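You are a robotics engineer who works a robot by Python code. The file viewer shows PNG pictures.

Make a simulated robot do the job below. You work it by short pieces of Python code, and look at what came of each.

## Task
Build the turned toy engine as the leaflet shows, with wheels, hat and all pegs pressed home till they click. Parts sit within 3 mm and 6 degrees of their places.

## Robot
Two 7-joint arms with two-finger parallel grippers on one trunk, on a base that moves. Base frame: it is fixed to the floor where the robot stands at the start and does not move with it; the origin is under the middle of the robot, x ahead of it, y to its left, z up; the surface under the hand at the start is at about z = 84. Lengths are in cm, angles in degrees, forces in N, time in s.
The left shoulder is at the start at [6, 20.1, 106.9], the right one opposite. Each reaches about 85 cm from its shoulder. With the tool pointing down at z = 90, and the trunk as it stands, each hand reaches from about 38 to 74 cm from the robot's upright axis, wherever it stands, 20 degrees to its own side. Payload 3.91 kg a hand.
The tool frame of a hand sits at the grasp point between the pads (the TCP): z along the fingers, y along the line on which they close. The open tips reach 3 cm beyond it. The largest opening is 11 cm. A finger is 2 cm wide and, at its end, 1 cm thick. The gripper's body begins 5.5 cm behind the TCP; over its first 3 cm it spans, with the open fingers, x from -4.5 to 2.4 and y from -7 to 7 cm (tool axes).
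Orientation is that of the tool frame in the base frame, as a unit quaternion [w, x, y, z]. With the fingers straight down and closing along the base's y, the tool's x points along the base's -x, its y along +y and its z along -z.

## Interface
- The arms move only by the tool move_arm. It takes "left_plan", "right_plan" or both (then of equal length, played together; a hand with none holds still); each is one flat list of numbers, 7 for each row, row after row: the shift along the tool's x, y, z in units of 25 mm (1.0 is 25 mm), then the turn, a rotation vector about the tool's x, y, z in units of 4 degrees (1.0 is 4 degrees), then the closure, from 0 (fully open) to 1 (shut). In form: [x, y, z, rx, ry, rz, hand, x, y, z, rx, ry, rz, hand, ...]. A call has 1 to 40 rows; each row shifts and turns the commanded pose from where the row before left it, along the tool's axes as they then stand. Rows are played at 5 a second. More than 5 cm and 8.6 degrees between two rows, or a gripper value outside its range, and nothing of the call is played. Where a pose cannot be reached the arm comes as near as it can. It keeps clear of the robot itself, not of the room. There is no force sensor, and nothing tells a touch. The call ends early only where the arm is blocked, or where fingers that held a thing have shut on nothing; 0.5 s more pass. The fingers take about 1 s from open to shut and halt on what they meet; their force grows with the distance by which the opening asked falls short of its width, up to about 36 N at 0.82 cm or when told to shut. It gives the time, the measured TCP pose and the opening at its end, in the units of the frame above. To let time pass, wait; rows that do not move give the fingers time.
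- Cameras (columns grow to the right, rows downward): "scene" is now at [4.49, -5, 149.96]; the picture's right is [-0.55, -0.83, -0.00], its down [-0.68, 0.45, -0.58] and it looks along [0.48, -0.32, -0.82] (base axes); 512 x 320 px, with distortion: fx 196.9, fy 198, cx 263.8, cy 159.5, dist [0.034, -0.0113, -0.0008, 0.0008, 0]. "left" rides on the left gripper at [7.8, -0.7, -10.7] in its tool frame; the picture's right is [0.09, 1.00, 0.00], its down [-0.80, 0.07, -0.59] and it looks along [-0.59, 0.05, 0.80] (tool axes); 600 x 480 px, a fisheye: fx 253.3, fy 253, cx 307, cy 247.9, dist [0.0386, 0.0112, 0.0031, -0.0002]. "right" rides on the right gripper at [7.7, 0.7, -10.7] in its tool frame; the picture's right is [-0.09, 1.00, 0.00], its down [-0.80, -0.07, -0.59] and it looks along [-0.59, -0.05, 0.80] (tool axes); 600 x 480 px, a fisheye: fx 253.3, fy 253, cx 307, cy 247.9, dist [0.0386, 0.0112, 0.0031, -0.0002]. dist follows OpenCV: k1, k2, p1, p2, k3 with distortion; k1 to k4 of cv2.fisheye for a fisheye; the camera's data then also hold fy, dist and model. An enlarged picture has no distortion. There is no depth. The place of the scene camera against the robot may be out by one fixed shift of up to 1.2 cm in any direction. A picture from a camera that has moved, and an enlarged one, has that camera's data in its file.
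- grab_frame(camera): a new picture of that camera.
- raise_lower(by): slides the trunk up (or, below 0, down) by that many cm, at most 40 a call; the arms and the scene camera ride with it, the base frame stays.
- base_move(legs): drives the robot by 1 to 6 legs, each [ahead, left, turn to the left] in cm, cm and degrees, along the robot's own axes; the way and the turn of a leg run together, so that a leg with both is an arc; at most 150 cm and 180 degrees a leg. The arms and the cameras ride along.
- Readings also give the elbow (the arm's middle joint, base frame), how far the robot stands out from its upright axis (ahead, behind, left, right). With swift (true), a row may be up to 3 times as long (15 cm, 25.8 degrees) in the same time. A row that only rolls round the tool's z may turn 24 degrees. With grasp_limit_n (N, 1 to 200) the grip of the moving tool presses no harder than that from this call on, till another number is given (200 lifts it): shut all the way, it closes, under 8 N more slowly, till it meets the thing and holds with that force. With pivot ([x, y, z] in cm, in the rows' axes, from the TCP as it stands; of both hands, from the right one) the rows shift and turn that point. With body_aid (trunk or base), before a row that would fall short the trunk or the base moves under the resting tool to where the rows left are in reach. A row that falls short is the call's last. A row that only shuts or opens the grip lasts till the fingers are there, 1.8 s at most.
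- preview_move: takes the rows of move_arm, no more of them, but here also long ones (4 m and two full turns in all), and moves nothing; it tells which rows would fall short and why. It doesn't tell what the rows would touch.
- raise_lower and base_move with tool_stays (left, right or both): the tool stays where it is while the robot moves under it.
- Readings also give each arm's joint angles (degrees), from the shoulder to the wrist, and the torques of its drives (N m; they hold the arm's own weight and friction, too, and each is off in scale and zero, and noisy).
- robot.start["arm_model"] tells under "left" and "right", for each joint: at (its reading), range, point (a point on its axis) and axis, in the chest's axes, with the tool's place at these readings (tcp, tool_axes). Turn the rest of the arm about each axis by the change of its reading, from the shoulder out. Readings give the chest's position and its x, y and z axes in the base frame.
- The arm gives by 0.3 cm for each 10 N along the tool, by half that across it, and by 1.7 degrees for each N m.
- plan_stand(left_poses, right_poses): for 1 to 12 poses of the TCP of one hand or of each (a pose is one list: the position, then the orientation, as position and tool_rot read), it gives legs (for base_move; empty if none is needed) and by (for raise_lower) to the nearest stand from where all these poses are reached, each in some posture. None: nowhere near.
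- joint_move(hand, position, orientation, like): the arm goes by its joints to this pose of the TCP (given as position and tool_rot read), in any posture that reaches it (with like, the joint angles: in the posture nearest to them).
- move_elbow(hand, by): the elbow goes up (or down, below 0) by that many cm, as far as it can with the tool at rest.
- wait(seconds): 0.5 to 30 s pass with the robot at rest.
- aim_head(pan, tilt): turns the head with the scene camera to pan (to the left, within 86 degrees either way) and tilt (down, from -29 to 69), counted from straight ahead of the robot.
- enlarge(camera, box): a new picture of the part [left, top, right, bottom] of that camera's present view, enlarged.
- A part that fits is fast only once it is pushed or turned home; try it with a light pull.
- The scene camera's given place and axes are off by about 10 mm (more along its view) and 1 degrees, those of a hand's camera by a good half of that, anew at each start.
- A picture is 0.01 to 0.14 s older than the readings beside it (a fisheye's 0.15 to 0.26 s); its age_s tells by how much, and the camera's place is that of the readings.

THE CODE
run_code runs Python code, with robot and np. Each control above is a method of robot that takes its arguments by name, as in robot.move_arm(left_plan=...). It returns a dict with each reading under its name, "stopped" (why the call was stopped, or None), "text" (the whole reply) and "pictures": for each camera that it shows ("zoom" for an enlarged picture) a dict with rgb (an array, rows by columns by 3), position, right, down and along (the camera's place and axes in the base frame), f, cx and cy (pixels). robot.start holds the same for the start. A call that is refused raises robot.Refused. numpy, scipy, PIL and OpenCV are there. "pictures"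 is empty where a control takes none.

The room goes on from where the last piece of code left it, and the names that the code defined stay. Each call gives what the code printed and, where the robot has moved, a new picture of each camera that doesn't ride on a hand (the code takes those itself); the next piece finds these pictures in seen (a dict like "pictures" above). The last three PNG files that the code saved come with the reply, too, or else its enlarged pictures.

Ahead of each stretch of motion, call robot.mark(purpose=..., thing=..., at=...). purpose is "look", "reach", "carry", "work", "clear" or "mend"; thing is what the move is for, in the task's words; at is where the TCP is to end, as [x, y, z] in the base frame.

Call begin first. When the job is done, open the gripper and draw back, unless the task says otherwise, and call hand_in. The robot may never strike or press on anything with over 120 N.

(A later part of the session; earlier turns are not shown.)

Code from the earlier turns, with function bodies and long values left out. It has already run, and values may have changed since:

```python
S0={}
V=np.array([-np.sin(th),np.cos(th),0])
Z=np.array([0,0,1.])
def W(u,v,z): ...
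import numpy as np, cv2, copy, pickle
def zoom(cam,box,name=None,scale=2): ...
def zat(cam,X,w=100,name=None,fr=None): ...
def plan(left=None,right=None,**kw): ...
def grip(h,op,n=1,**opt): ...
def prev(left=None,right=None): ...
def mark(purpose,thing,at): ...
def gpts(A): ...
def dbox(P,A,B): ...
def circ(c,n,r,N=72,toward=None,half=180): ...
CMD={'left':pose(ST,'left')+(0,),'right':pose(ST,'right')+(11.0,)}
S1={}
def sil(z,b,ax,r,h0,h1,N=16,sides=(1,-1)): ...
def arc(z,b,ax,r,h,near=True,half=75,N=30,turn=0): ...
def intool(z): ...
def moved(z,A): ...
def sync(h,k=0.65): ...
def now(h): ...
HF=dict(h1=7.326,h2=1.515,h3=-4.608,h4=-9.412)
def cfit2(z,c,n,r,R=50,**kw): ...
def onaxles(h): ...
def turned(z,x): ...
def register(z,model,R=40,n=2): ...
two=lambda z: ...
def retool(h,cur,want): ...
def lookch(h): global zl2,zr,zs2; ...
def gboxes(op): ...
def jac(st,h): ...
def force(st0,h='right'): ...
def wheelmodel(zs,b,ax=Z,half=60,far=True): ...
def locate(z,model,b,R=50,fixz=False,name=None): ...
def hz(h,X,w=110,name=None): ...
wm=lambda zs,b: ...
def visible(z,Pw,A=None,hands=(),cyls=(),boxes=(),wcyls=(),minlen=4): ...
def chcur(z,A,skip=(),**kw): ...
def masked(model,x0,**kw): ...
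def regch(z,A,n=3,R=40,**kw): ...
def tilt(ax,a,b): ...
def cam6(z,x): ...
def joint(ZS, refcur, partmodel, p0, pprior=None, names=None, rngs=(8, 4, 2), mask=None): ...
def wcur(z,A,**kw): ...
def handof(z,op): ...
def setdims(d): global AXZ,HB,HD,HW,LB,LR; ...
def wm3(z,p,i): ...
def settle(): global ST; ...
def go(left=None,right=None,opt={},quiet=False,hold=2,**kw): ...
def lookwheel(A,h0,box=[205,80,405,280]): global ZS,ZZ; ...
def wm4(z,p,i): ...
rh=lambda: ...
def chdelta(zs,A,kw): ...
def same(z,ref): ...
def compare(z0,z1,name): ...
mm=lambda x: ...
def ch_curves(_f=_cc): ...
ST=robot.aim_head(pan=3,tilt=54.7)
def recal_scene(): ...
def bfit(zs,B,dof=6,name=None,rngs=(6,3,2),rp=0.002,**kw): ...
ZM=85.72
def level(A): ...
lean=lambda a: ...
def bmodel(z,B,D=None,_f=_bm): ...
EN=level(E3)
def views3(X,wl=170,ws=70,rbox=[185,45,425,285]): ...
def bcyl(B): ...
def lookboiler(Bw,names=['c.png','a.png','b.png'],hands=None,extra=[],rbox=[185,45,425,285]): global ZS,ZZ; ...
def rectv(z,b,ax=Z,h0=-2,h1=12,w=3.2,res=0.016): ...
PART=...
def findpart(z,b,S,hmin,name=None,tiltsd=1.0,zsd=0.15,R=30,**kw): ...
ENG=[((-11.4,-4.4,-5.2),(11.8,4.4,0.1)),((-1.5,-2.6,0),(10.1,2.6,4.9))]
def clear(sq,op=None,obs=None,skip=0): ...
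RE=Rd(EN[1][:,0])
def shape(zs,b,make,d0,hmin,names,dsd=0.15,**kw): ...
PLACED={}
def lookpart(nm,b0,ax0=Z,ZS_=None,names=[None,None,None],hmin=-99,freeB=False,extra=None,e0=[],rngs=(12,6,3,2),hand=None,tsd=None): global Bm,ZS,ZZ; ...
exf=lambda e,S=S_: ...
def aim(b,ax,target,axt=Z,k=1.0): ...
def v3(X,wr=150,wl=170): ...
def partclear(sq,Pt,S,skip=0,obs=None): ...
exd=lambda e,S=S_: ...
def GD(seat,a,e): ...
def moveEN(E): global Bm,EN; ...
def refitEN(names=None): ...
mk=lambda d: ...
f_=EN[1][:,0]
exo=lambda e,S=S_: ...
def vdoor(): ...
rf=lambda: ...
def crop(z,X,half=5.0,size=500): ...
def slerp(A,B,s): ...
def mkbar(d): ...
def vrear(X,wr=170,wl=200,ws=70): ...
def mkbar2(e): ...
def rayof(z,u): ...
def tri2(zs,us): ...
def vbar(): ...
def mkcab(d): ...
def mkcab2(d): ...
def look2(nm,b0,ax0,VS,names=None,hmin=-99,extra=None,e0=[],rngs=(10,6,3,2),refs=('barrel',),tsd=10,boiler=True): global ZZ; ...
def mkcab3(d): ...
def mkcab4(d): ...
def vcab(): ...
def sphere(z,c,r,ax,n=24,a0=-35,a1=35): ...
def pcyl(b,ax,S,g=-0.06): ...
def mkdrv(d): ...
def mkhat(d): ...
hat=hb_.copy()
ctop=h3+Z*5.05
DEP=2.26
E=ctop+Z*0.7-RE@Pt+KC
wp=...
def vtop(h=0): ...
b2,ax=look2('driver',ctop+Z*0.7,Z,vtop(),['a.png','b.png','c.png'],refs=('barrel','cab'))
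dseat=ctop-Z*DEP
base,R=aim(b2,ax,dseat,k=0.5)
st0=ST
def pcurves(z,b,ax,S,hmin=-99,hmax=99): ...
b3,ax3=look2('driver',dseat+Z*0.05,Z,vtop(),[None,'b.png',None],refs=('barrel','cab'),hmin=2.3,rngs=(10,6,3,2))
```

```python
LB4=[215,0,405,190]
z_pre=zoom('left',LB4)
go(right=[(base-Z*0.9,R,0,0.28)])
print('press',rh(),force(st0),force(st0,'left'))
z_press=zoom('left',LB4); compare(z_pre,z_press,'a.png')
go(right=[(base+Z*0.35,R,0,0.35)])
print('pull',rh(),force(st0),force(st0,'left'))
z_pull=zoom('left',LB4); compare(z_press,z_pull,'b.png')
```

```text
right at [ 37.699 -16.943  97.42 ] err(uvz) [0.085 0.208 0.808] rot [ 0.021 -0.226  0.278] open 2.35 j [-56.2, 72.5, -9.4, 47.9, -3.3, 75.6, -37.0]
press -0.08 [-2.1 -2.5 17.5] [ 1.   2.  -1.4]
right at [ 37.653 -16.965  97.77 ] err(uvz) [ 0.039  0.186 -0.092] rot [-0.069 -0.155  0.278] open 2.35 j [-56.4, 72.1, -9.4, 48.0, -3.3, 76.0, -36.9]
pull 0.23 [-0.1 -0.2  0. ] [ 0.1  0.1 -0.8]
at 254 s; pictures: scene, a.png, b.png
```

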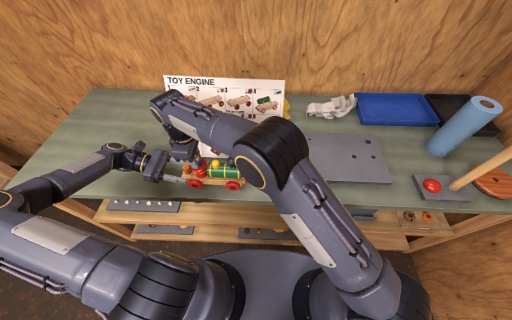

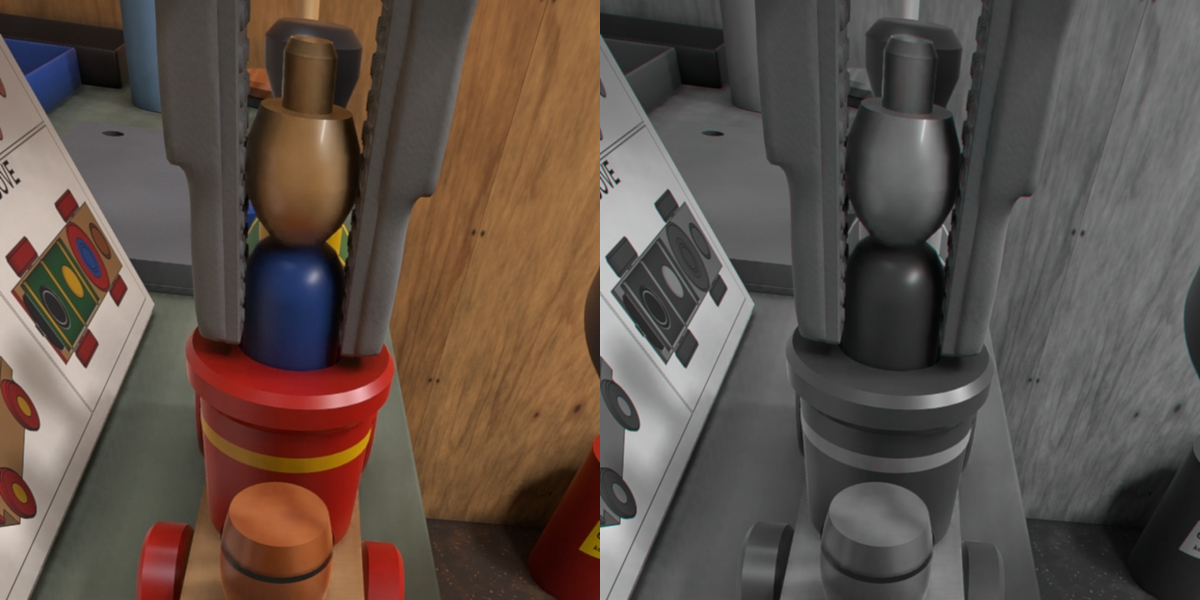

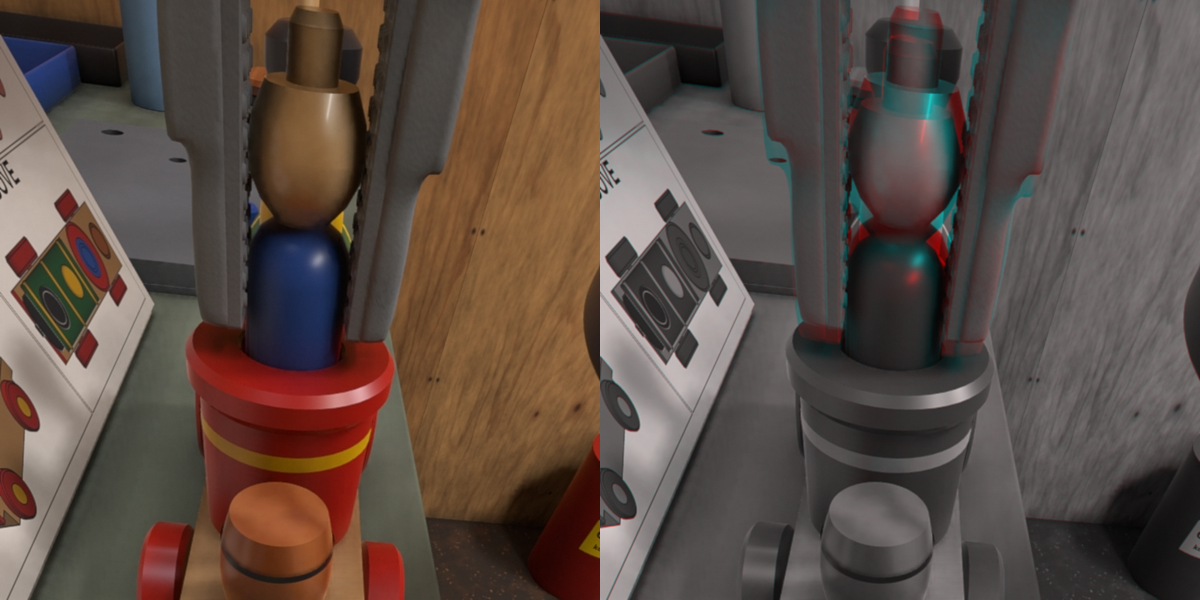

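```python
mark('work','driver',base)
go(right=[(base+Z*(DEP+0.2),R,0,0.8)],hold=0)
go(right=[(base+Z*0.4,R,0,0.6),(base-Z*1.4,R,0,0.35)])
print('press',rh(),force(st0),force(st0,'left'))
z_press2=zoom('left',LB4); compare(z_press,z_press2,'a.png')
go(right=[(base+Z*0.17,R,0,0.35)])
print('pull',rh(),force(st0),force(st0,'left'))
z_pull2=zoom('left',LB4); compare(z_press2,z_pull2,'b.png')
```

```text
right at [ 37.628 -16.95   99.97 ] err(uvz) [ 0.014  0.201 -0.002] rot [-0.069 -0.155  0.278] open 2.35 j [-56.6, 71.1, -9.2, 45.8, -3.5, 79.2, -36.9]
right at [ 37.626 -16.941  97.35 ] err(uvz) [0.012 0.21  1.238] rot [ 0.111 -0.297  0.278] open 2.35 j [-56.8, 72.7, -10.9, 47.8, -1.8, 75.4, -37.6]
press -0.2 [-3.1 -3.2 26.9] [ 1.5  2.5 -1.3]
right at [ 37.662 -17.045  97.56 ] err(uvz) [ 0.048  0.106 -0.122] rot [-0.069 -0.155  0.278] open 2.35 j [-56.9, 72.3, -10.8, 48.2, -2.0, 75.8, -37.5]
pull 0.02 [-0.2 -0.3  0.2] [-0.1  0.3 -1.1]
at 261 s; pictures: scene, a.png, b.png
```

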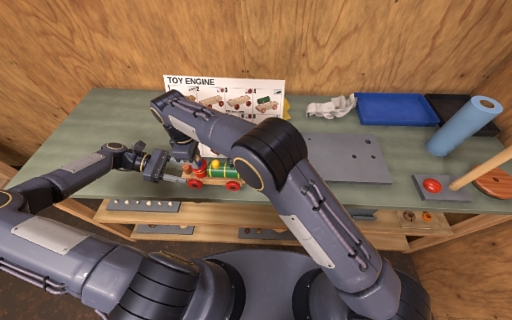

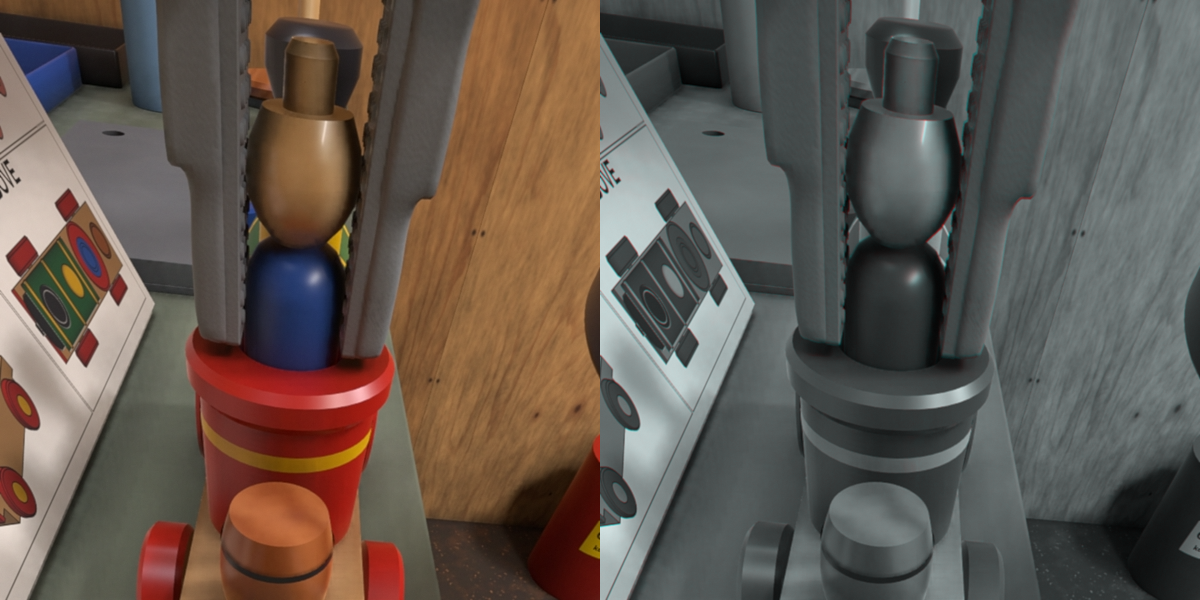

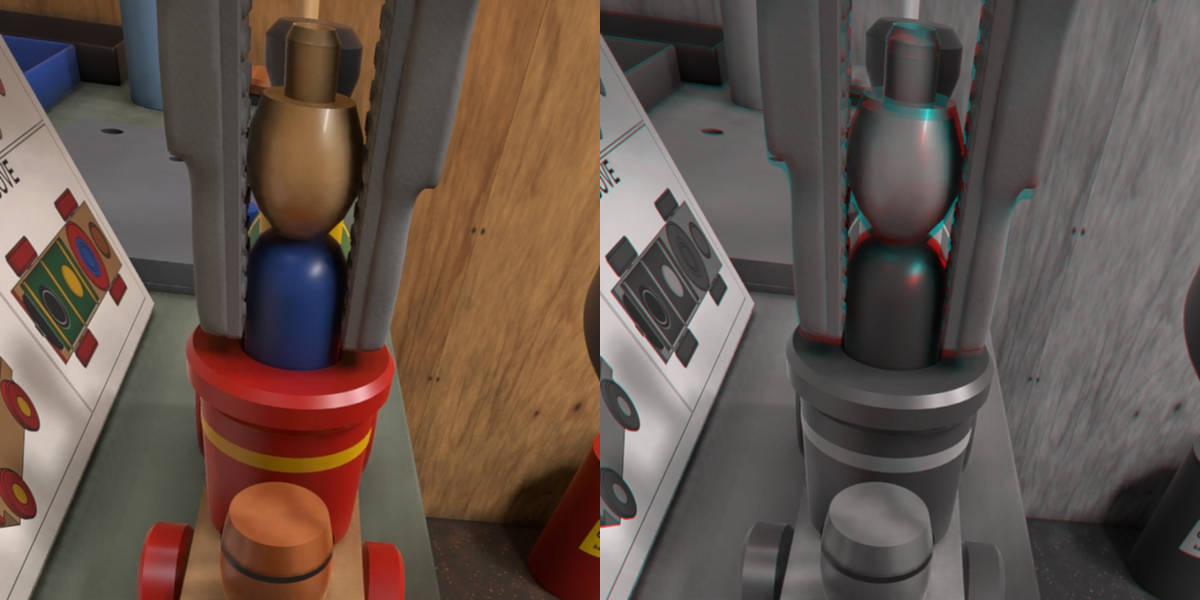

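```python
cmd0=dict(CMD); CMD['right']=(base-Z*0.08,R,3.9)
ENG0=list(ENG); ENG.append(((HF['h3']-1.3,-1.3,5),(HF['h3']+1.3,1.3,9.9)))
wp=[(base+Z*5.2,R,4.0,1.8),(W(37.8,-23,103.6),RE,4.0),(W(38.5,-34,103.4),RE,4.0),(W(41.3,-50,98.5),RE,4.0),(hat+Z*8.5+V*0.5,RE,3.9),(hat+Z*6.2,RE,3.9,2)]
sq=plan(right=wp); c=clear(sq); c=clear(sq,skip=5); prev(right=sq['right']); CMD.update(cmd0)
print([round(float(dbox(gpts(a),EN,np.array(ENG))),2) for a in sq['right']])
assert c['eng']>0.8 and c['leaf']>2.5
mark('clear','driver',wp[0][0])
go(right=[(base-Z*0.08,R,0,0.3)],hold=0)
grip('right',3.9)
mark('reach','hat',wp[-1][0])
go(right=wp)
sync('right',0.5)
zh=hz('right',[hat+Z*0.9],100)
hb_,hax=findpart(zh,hat,PART['hat'],-0.01,'a.png',tiltsd=0.2,hands=[now('right')])
zld=hz('left',[ctop+Z*1.5],200,'b.png'); zsd=zat('scene',[ctop+Z*1],54,'c.png')
```

```text
19 {'leaf': 9.17, 'left': 6.79, 'eng': 0.53, 'low': 88.92}
14 {'leaf': 9.17, 'left': 14.31, 'eng': 2.12, 'low': 88.92}
every row is in reach
[0.53, 0.54, 0.56, 0.58, 0.99, 3.09, 2.36, 2.21, 2.12, 4.51, 6.95, 8.9, 11.55, 14.38, 17.17, 18.06, 18.65, 18.8, 18.77]
right at [ 37.611 -17.006  97.5  ] err(uvz) [-0.003  0.145  0.068] rot [-0.069 -0.155  0.278] open 2.35 j [-56.8, 72.3, -10.7, 48.2, -2.0, 75.6, -37.5]
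right at [ 37.57  -17.006  97.37 ] err(uvz) [-0.044  0.145 -0.062] rot [-0.089  0.005  0.278] open 3.96 j [-56.8, 72.5, -10.7, 48.1, -2.0, 75.7, -37.6]
right at [ 42.452 -56.385  91.86 ] err(uvz) [ 0.052  0.052 -0.06 ] rot [0.    0.    0.278] open 3.96 j [-25.6, 40.3, -19.3, 100.1, -10.3, 45.3, -72.7]
fit n 250 / 258 median px 0.16
found [ 42.364 -56.479  85.785] moved [-0.036 -0.042  0.065] tilt [-0.12  0.16]
at 267 s; pictures: scene, a.png, b.png, c.png
```

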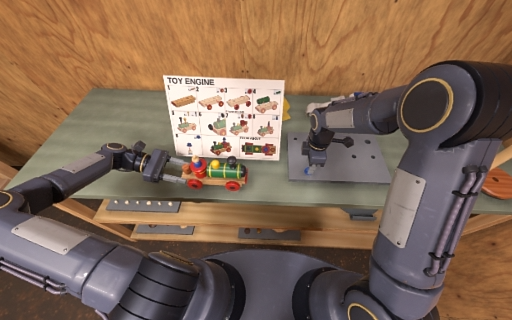

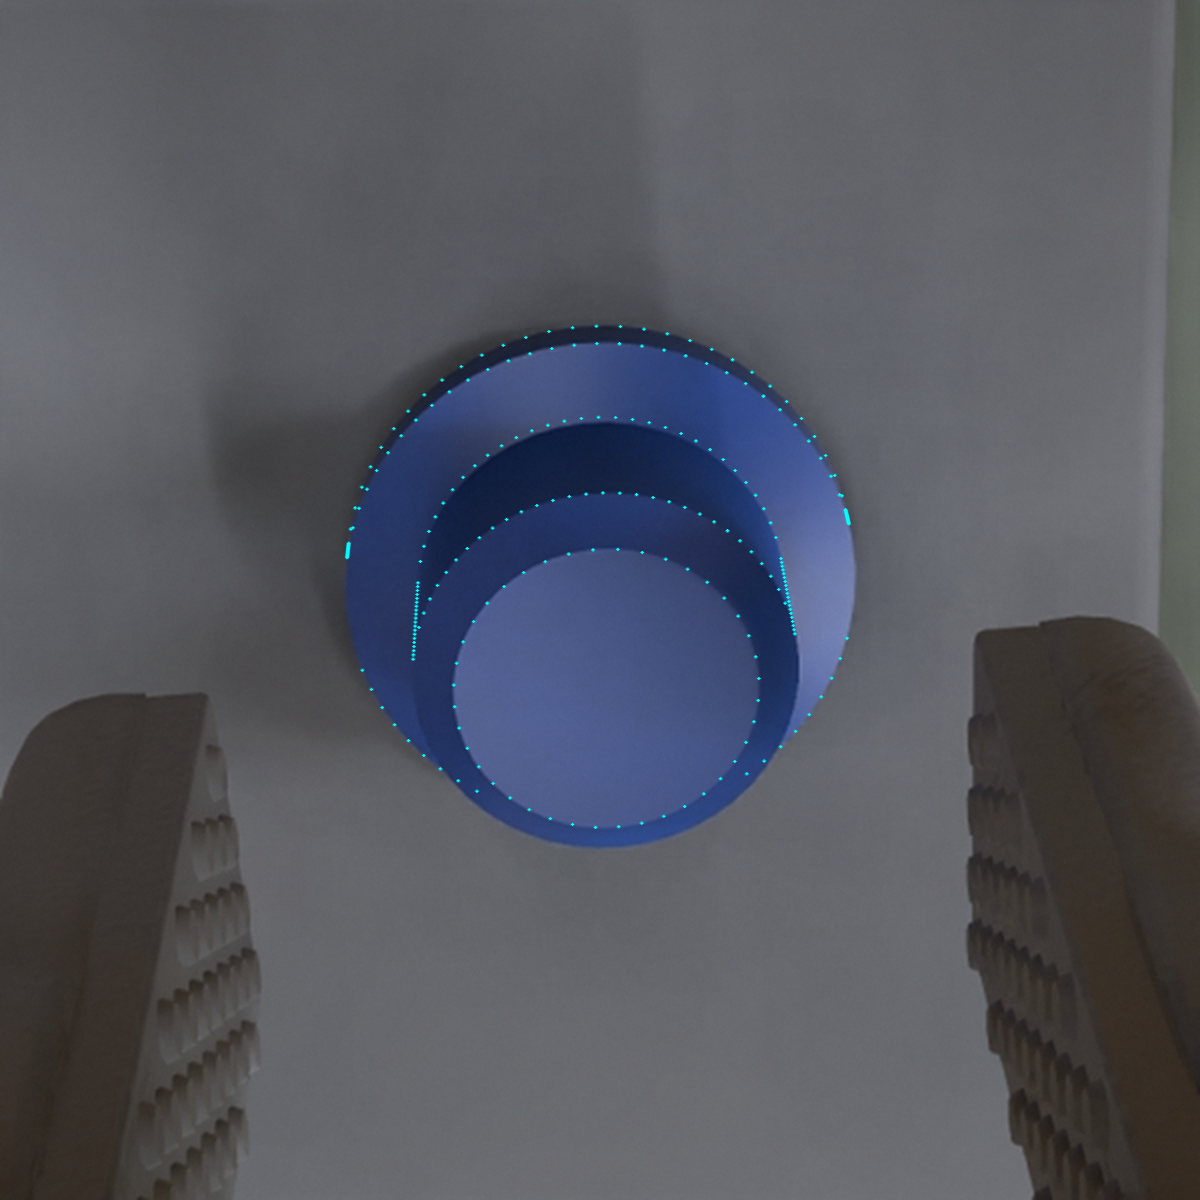

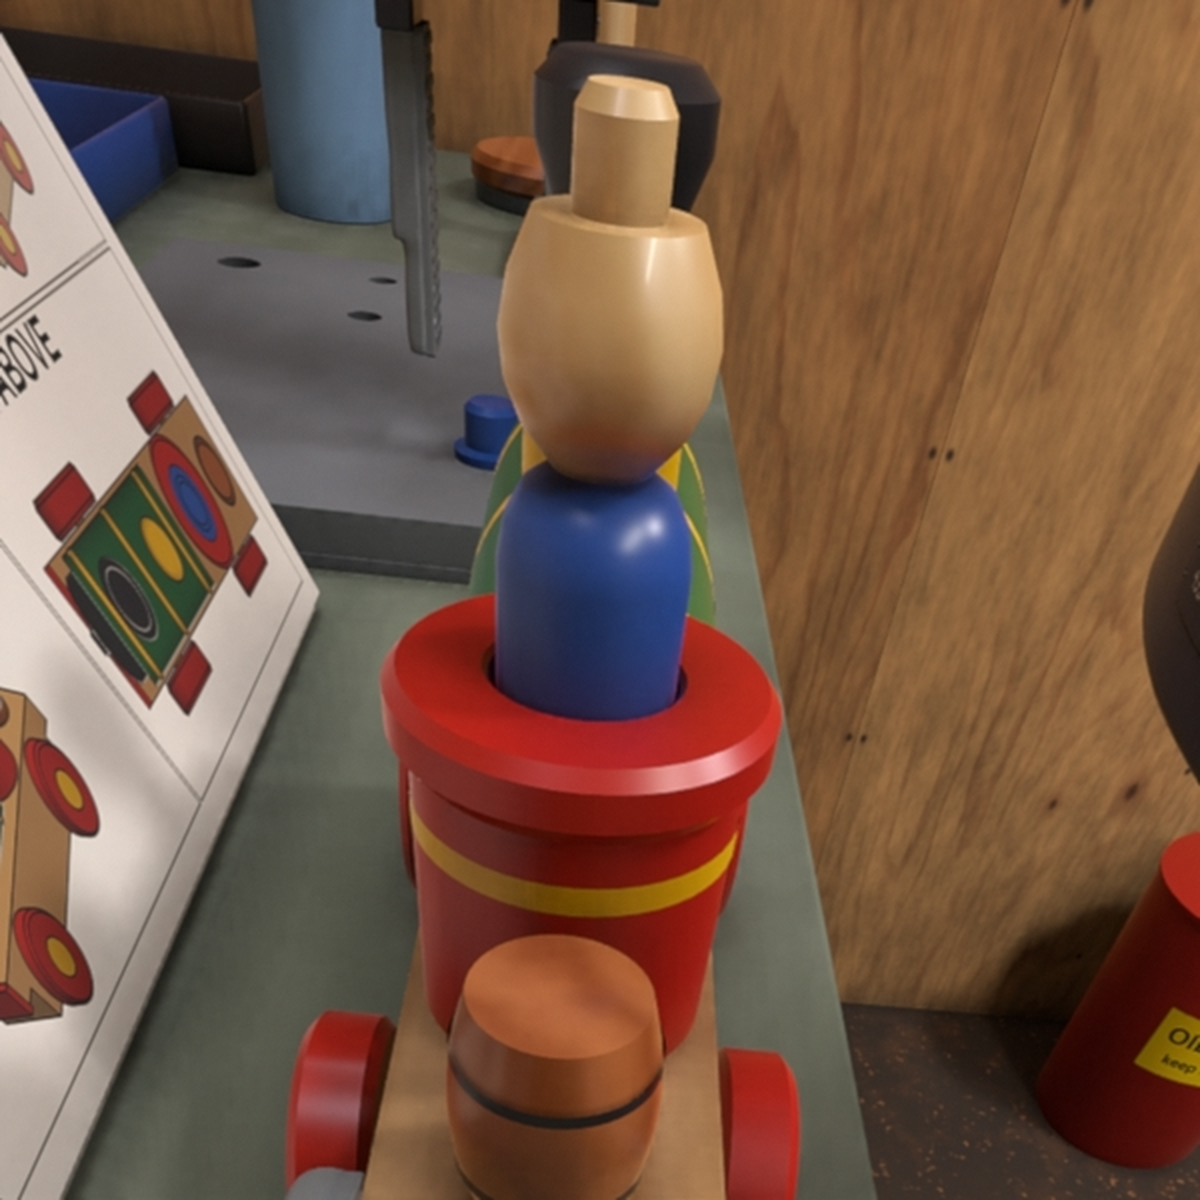

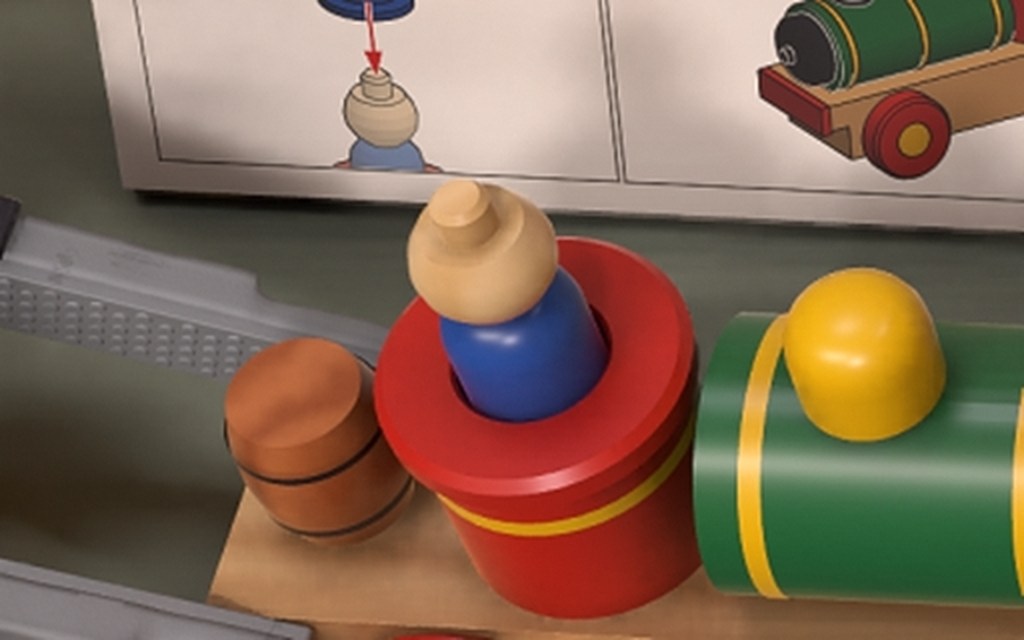

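```python
VS=[hz('left',[ctop+Z*-0.3-f_*1.5],290),zld,zat('scene',[ctop+f_*1],70)]
def mkdrv2(e): return mkdrv([1.24,e[0],e[1],e[2],e[3],e[4],7.08,e[5]])
e0=np.array([1.225,5.378,0.905,6.251,0.497,0.384])
bd,axd=look2('driver',dseat-Z*0.05,Z,VS,[None,'b.png','c.png'],refs=('barrel','cab'),hmin=2.4,rngs=(8,5,3,2),extra=mkdrv2,e0=e0,tsd=0.05)
print('seat-floor',EN[1].T@(bd-dseat))
G=np.r_[hb_[:2],ZM+0.04]+Z*3.55
mark('reach','hat',G)
go(right=[(G,RE,3.5,1.0)],hold=0)
grip('right',0,n=2)
assert 1.9<ST['right_opening']<2.5
z=hz('right',[hat+Z*1.0],120)
b1,ax1=findpart(z,hb_,PART['hat'],-0.01,'a.png',hands=[now('right')])
Pt=CMD['right'][1].T@(b1-CMD['right'][0]); At=CMD['right'][1].T@ax1; print(Pt,At)
```

```text
fit n 2162 / 2195 median px 0.26
  left [ 0.026  0.092 -0.032] [4.2 2.1 1.1]
  left [ 0.017  0.092 -0.046] [5.2 1.5 0.7]
  scene [0.009 0.013 0.171] [-0.7  1.4 -0.5]
driver seat in engine frame [-4.606 -0.025  2.802] axis [ 0.43 -0.01 -0.  ] moved [-0.025  0.031  0.062] extra [1.227 5.368 0.902 6.245 0.514 0.379]
seat-floor [-0.031 -0.025  0.012]
right at [ 42.255 -56.259  89.26 ] err(uvz) [-0.108  0.221 -0.05 ] rot [-0.18   0.141 -0.204] open 3.46 j [-24.2, 43.5, -19.1, 100.8, -10.3, 41.4, -72.2]
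right at [ 42.238 -56.273  89.31 ] err(uvz) [-0.125  0.206  0.   ] rot [-0.212 -0.271 -0.134] open 2.19 j [-24.4, 43.2, -19.3, 101.2, -10.5, 40.9, -72.0]
fit n 116 / 128 median px 0.55
found [ 42.358 -56.67   86.279] moved [-0.006 -0.191  0.494] tilt [ 0.52 -1.77]
[0.191 0.006 3.031] [ 0.031 -0.009 -0.999]
at 270 s; pictures: scene, b.png, c.png, a.png
```

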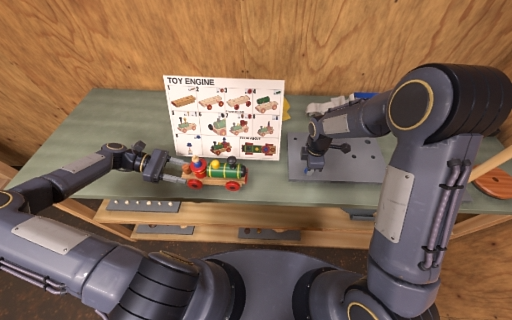

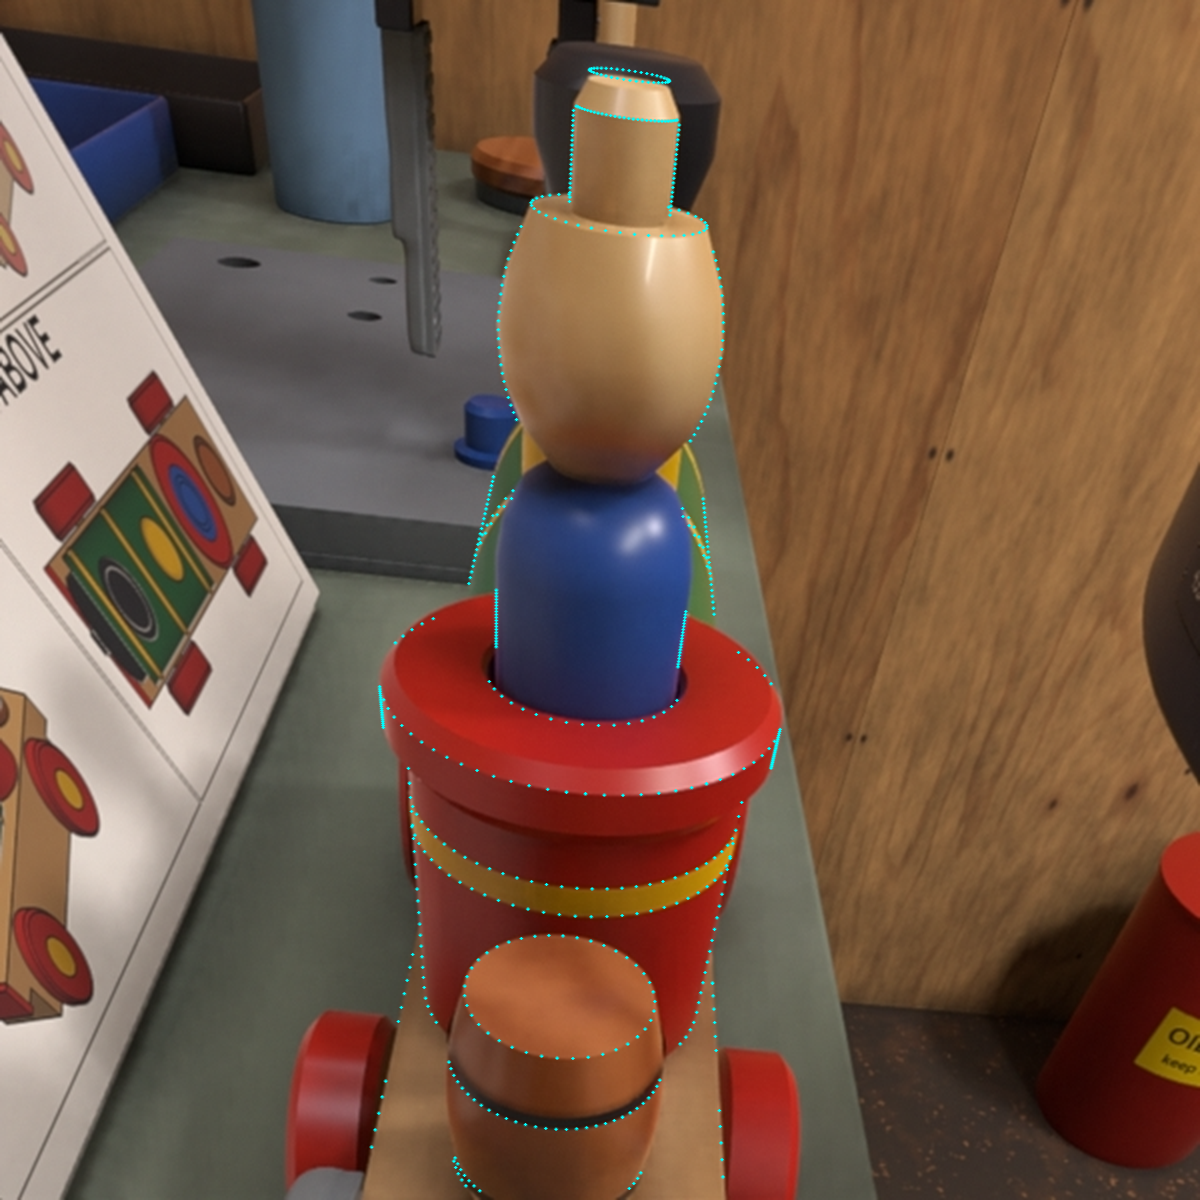

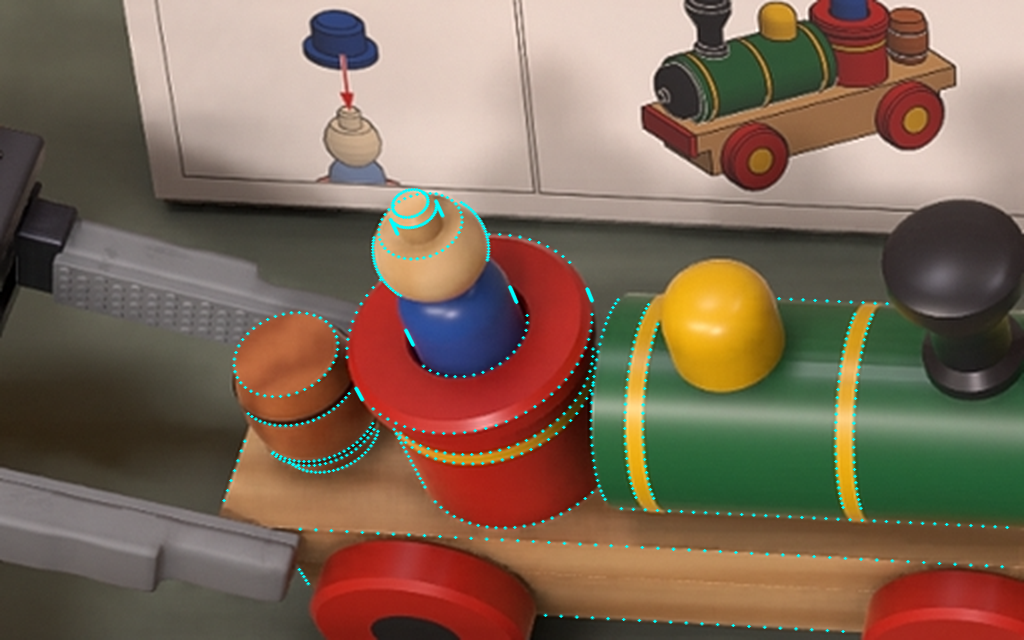

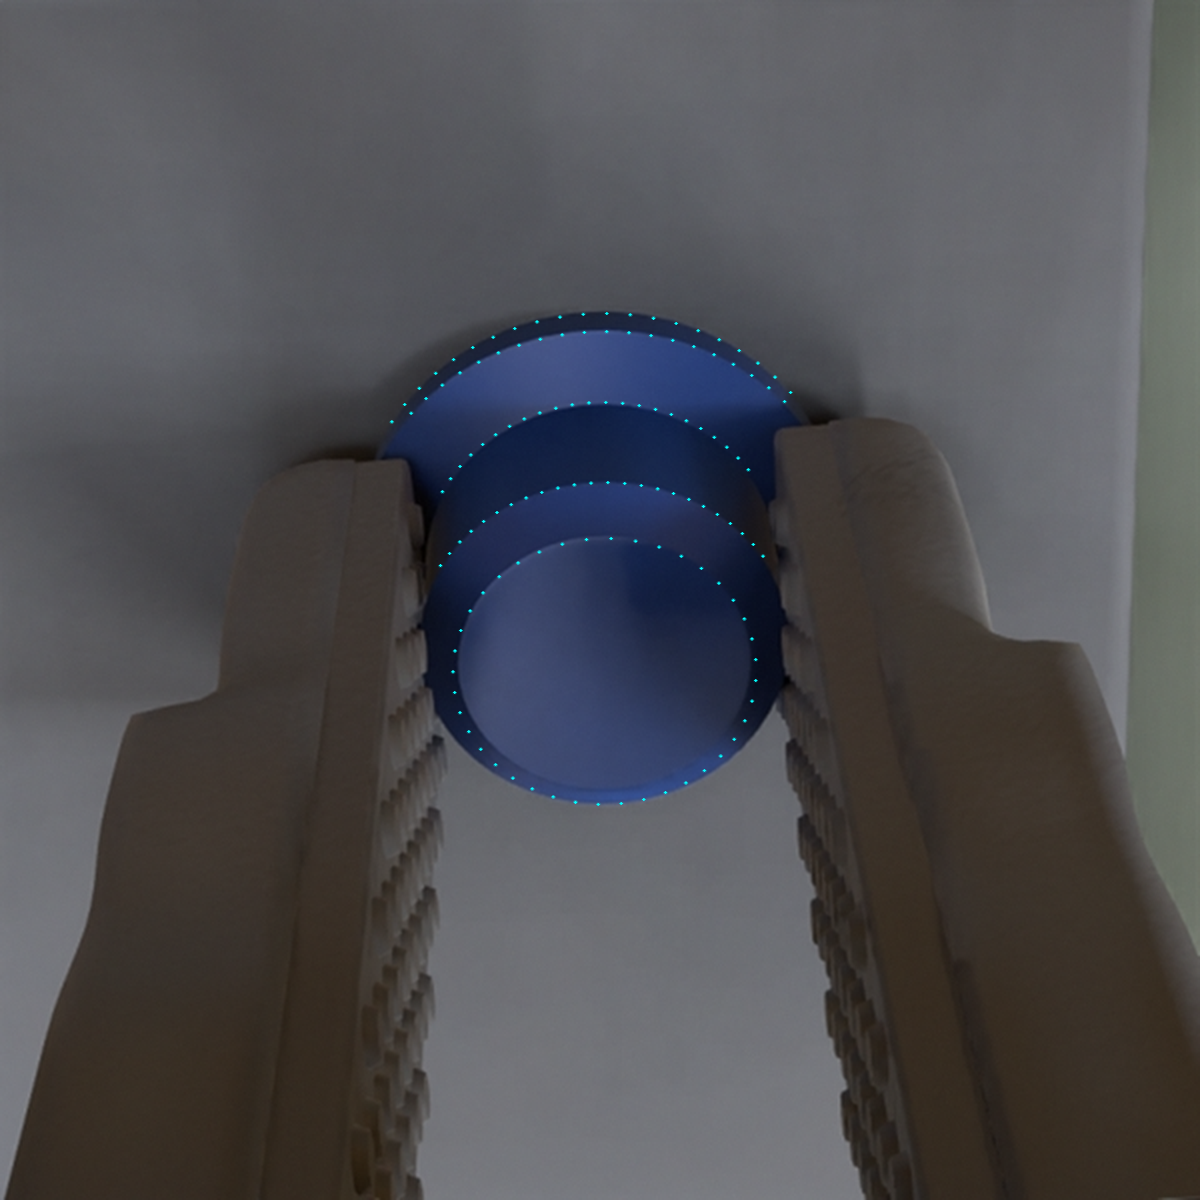

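```python
def mkhat(d):
    rb,tb,rc,hc,H,rt=d
    return [(rb,0,tb,'snuf'),(rc,tb+0.08,hc,'snuf'),(rt,H-0.15,H,'c'),(rt,hc,H,'')]
DH=[1.606,0.28,1.151,1.468,1.687,0.903]; PART['hat']=mkhat(DH)
b1,ax1=findpart(z,hb_,PART['hat'],-0.01,None,zsd=0.05,tiltsd=0.5,hands=[now('right')])
Pt=CMD['right'][1].T@(b1-CMD['right'][0]); At=CMD['right'][1].T@ax1; print(Pt,At)
assert abs(Pt[2]-3.53)<0.15
PART['driver']=[s if i!=7 else (s[0],6.9,7.045,'c') for i,s in enumerate(PART['driver'])]
PART['driver'][0]=(1.24,2.4,3.3,'s')
PLACED['driver']=(bd.copy(),axd.copy())
hseat=bd+axd*6.245
KC=-EN[1][:,1]*0.15-f_*0.05
E=hseat+Z*1.5-RE@Pt+KC
wp=[(G+Z*3,RE,0,1.8),(W(40.8,-48,99.5),RE,0),(W(38.5,-35,104.6),RE,0),(E+Z*2.0+f_*5.0,RE,0),(E+Z*1.1+f_*0.3,RE,0,2.2),(E,RE,0,0.8)]
sq=plan(right=wp); clear(sq,op=2.3); o=partclear(sq,Pt,PART['hat']); prev(right=sq['right'])
assert o[:,0].min()>0.5
mark('carry','hat',E-Z*1.5)
go(right=wp)
def vhat(): return [hz('right',[hseat+Z*-1.0+f_*1.0],190),moved(intool(zoom('left',[160,0,450,290])),CMD['left']),zat('scene',[ctop+Z*2.5+f_*0.5],70)]
b2,ax=look2('hat',hseat+Z*1.5,Z,vhat(),['a.png','b.png','c.png'],refs=('barrel','cab','driver'))
print('seat-peg',EN[1].T@(b2-hseat))
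```

```text
fit n 148 / 151 median px 0.19
found [ 42.367 -56.503  85.824] moved [ 0.003 -0.024  0.039] tilt [ 0.39 -0.19]
[ 0.024 -0.003  3.486] [ 0.003 -0.007 -1.   ]
19 {'leaf': 8.63, 'left': 11.2, 'eng': 1.13, 'low': 86.65}
part to engine [21.2 21.1 20.2 18.5 16.1 13.3 10.7  8.4  6.9  4.1  2.8  3.1  3.2  3.3  2.1  1.6  1.2  0.8  0.6] leaf 10.3 obs 99.0
every row is in reach
right at [ 37.742 -17.241 102.97 ] err(uvz) [ 0.173  0.015 -0.126] rot [ 0.09  -0.071 -0.134] open 2.19 j [-57.3, 69.7, -10.6, 43.0, -2.2, 83.4, -37.2]
fit n 2045 / 2094 median px 0.27
  right [ 0.214 -0.092 -0.019] [-1.5 -1.9  2.8]
  left [ 0.02   0.091 -0.019] [3.4 1.6 1.2]
  scene [0.006 0.099 0.288] [-1.1  2.9 -1.7]
hat seat in engine frame [-4.526  0.053 10.556] axis [ 0.18  0.9  -0.01] moved [ 0.08  -0.033  0.01 ] extra []
seat-peg [0.033 0.08  1.51 ]
at 274 s; pictures: scene, a.png, b.png, c.png
```

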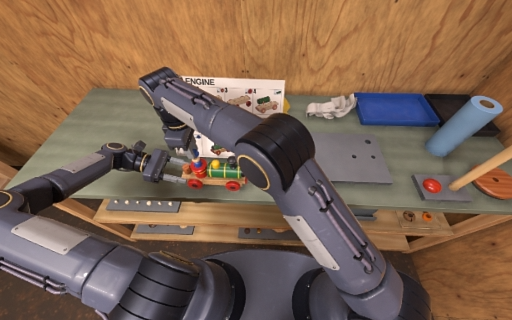

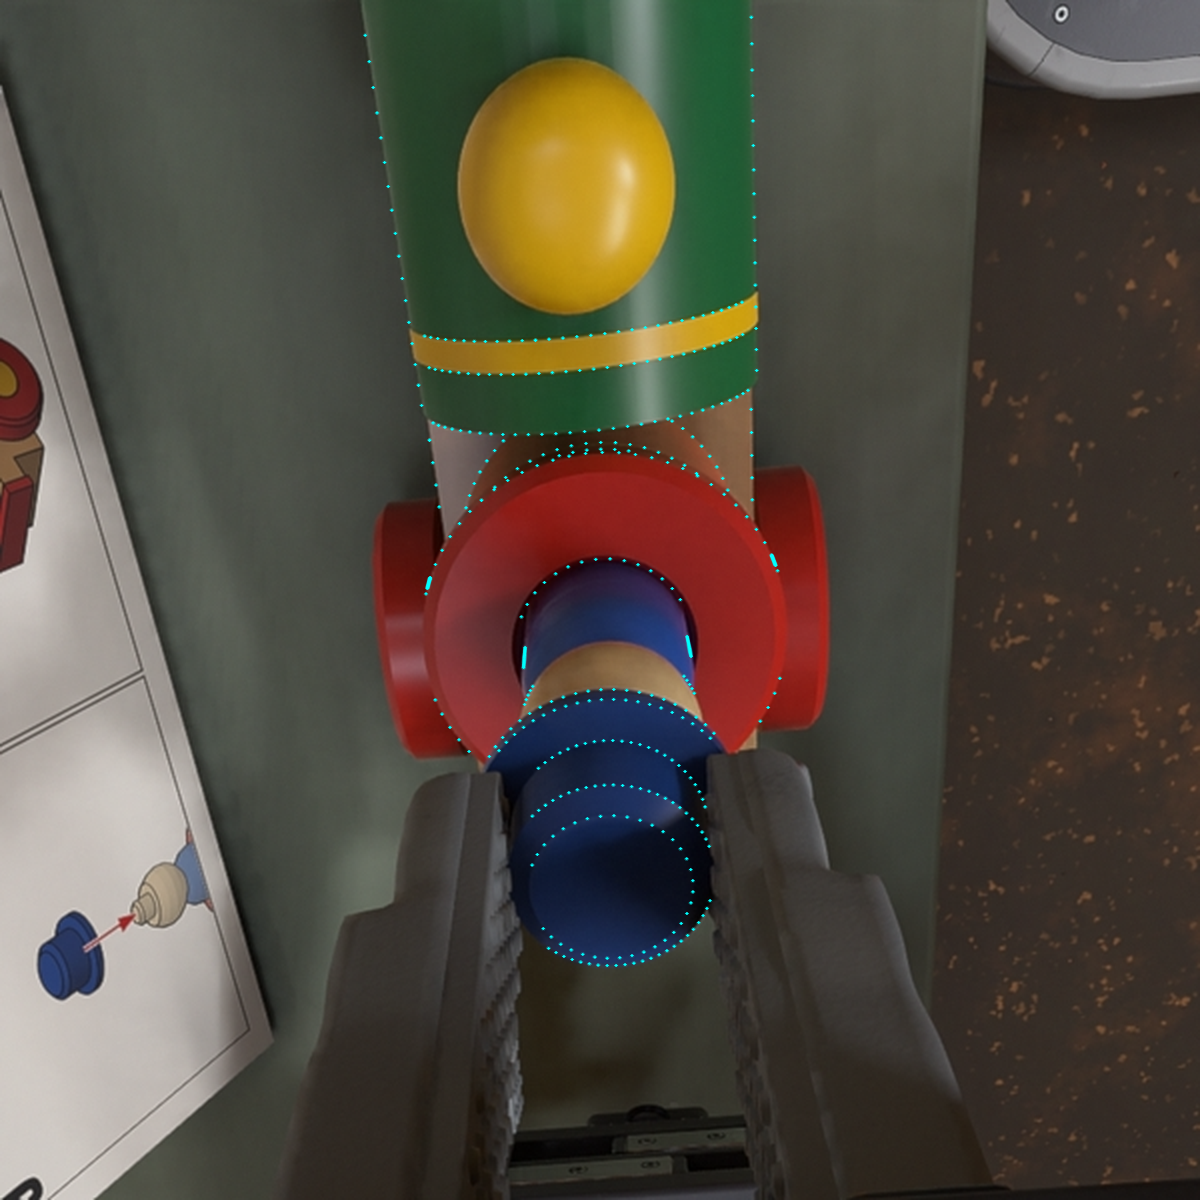

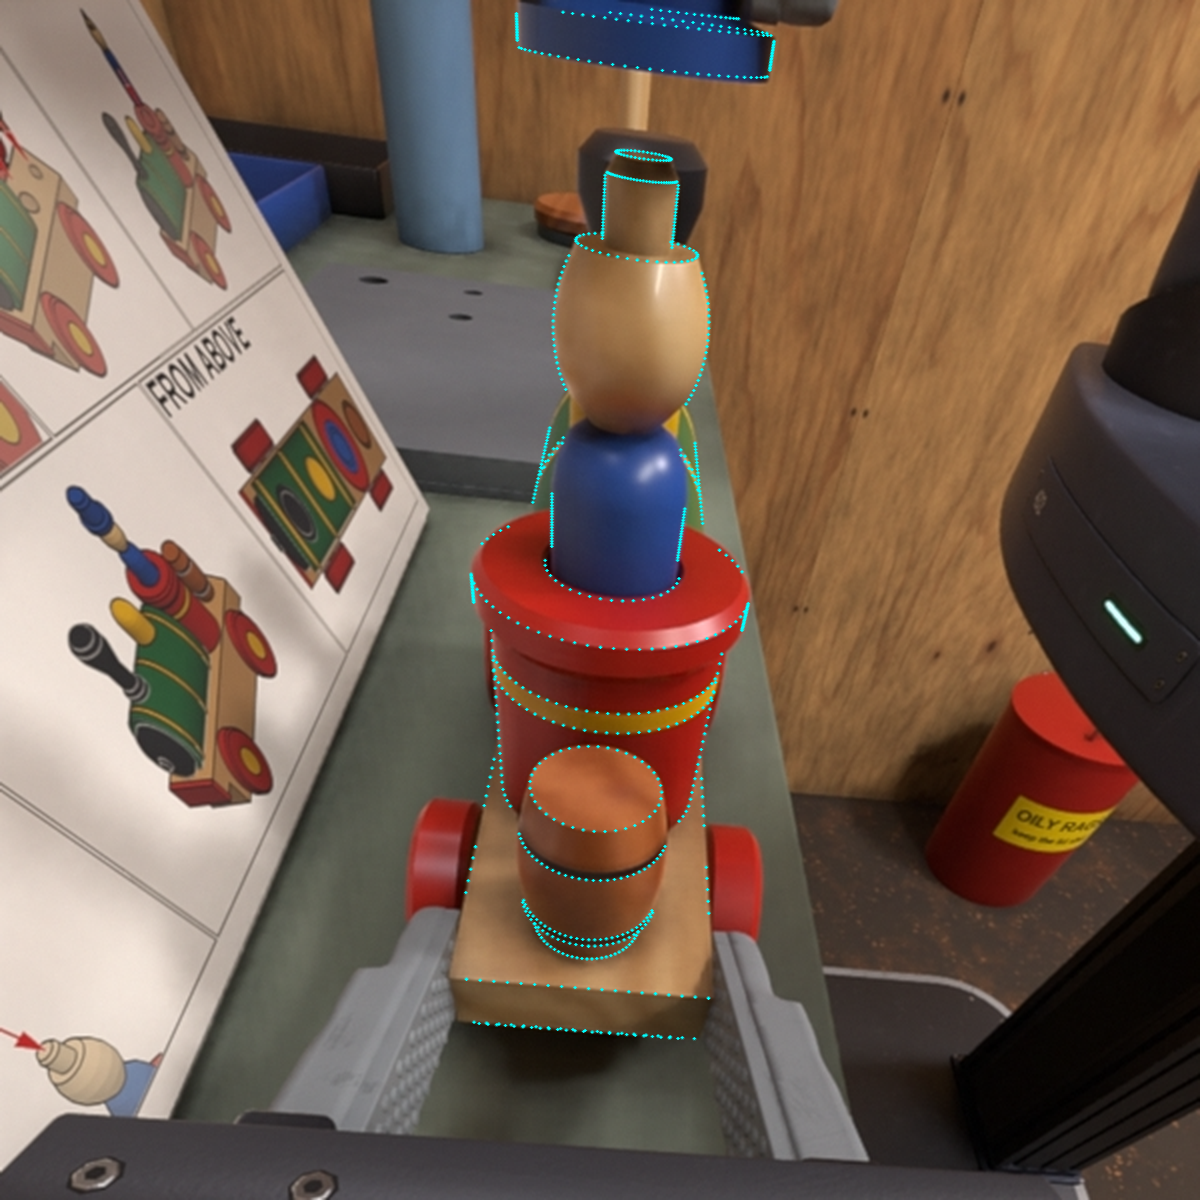

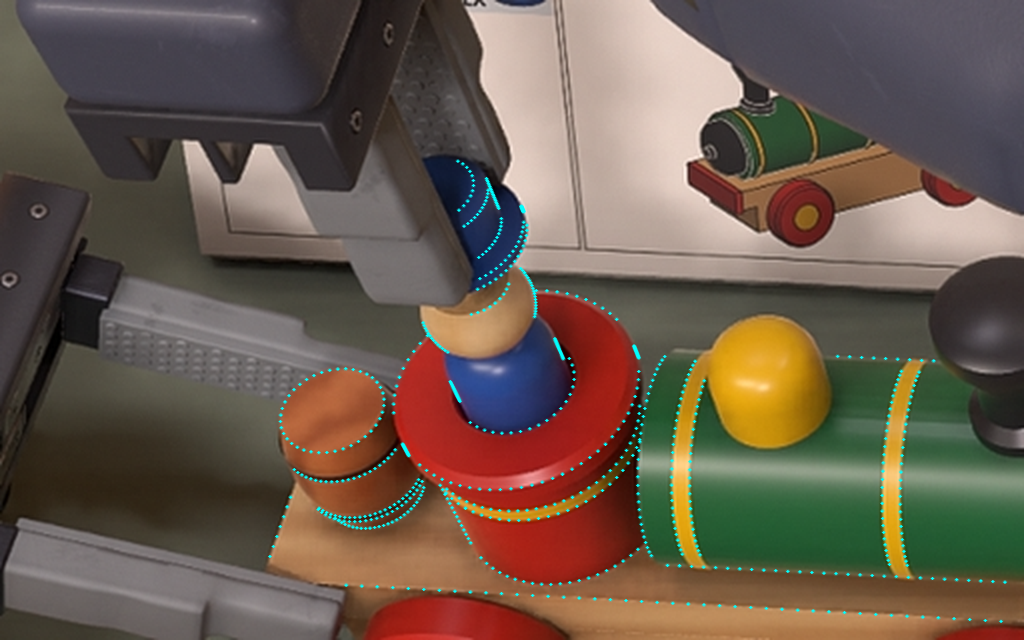

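```python
base,R=aim(b2,ax,hseat,k=0.0)
mark('work','hat',base)
st0=ST
go(right=[(base+Z*1.05,R,0,0.3),(base+Z*0.1,R,0,0.25)])
print(rh(),force(st0),force(st0,'left'))
z_pre=zoom('left',[240,0,380,140],'a.png'); zat('scene',[ctop+Z*3],52,'b.png')
```

```text
right at [ 37.488 -17.13  101.65 ] err(uvz) [-0.002  0.094 -0.036] rot [ 0.09  -0.071 -0.134] open 2.19 j [-57.3, 70.1, -10.5, 44.8, -2.3, 81.2, -37.0]
-0.01 [ 0.1 -0.   1.2] [-0.1  0.3  0.2]
at 277 s; pictures: scene, a.png, b.png
```

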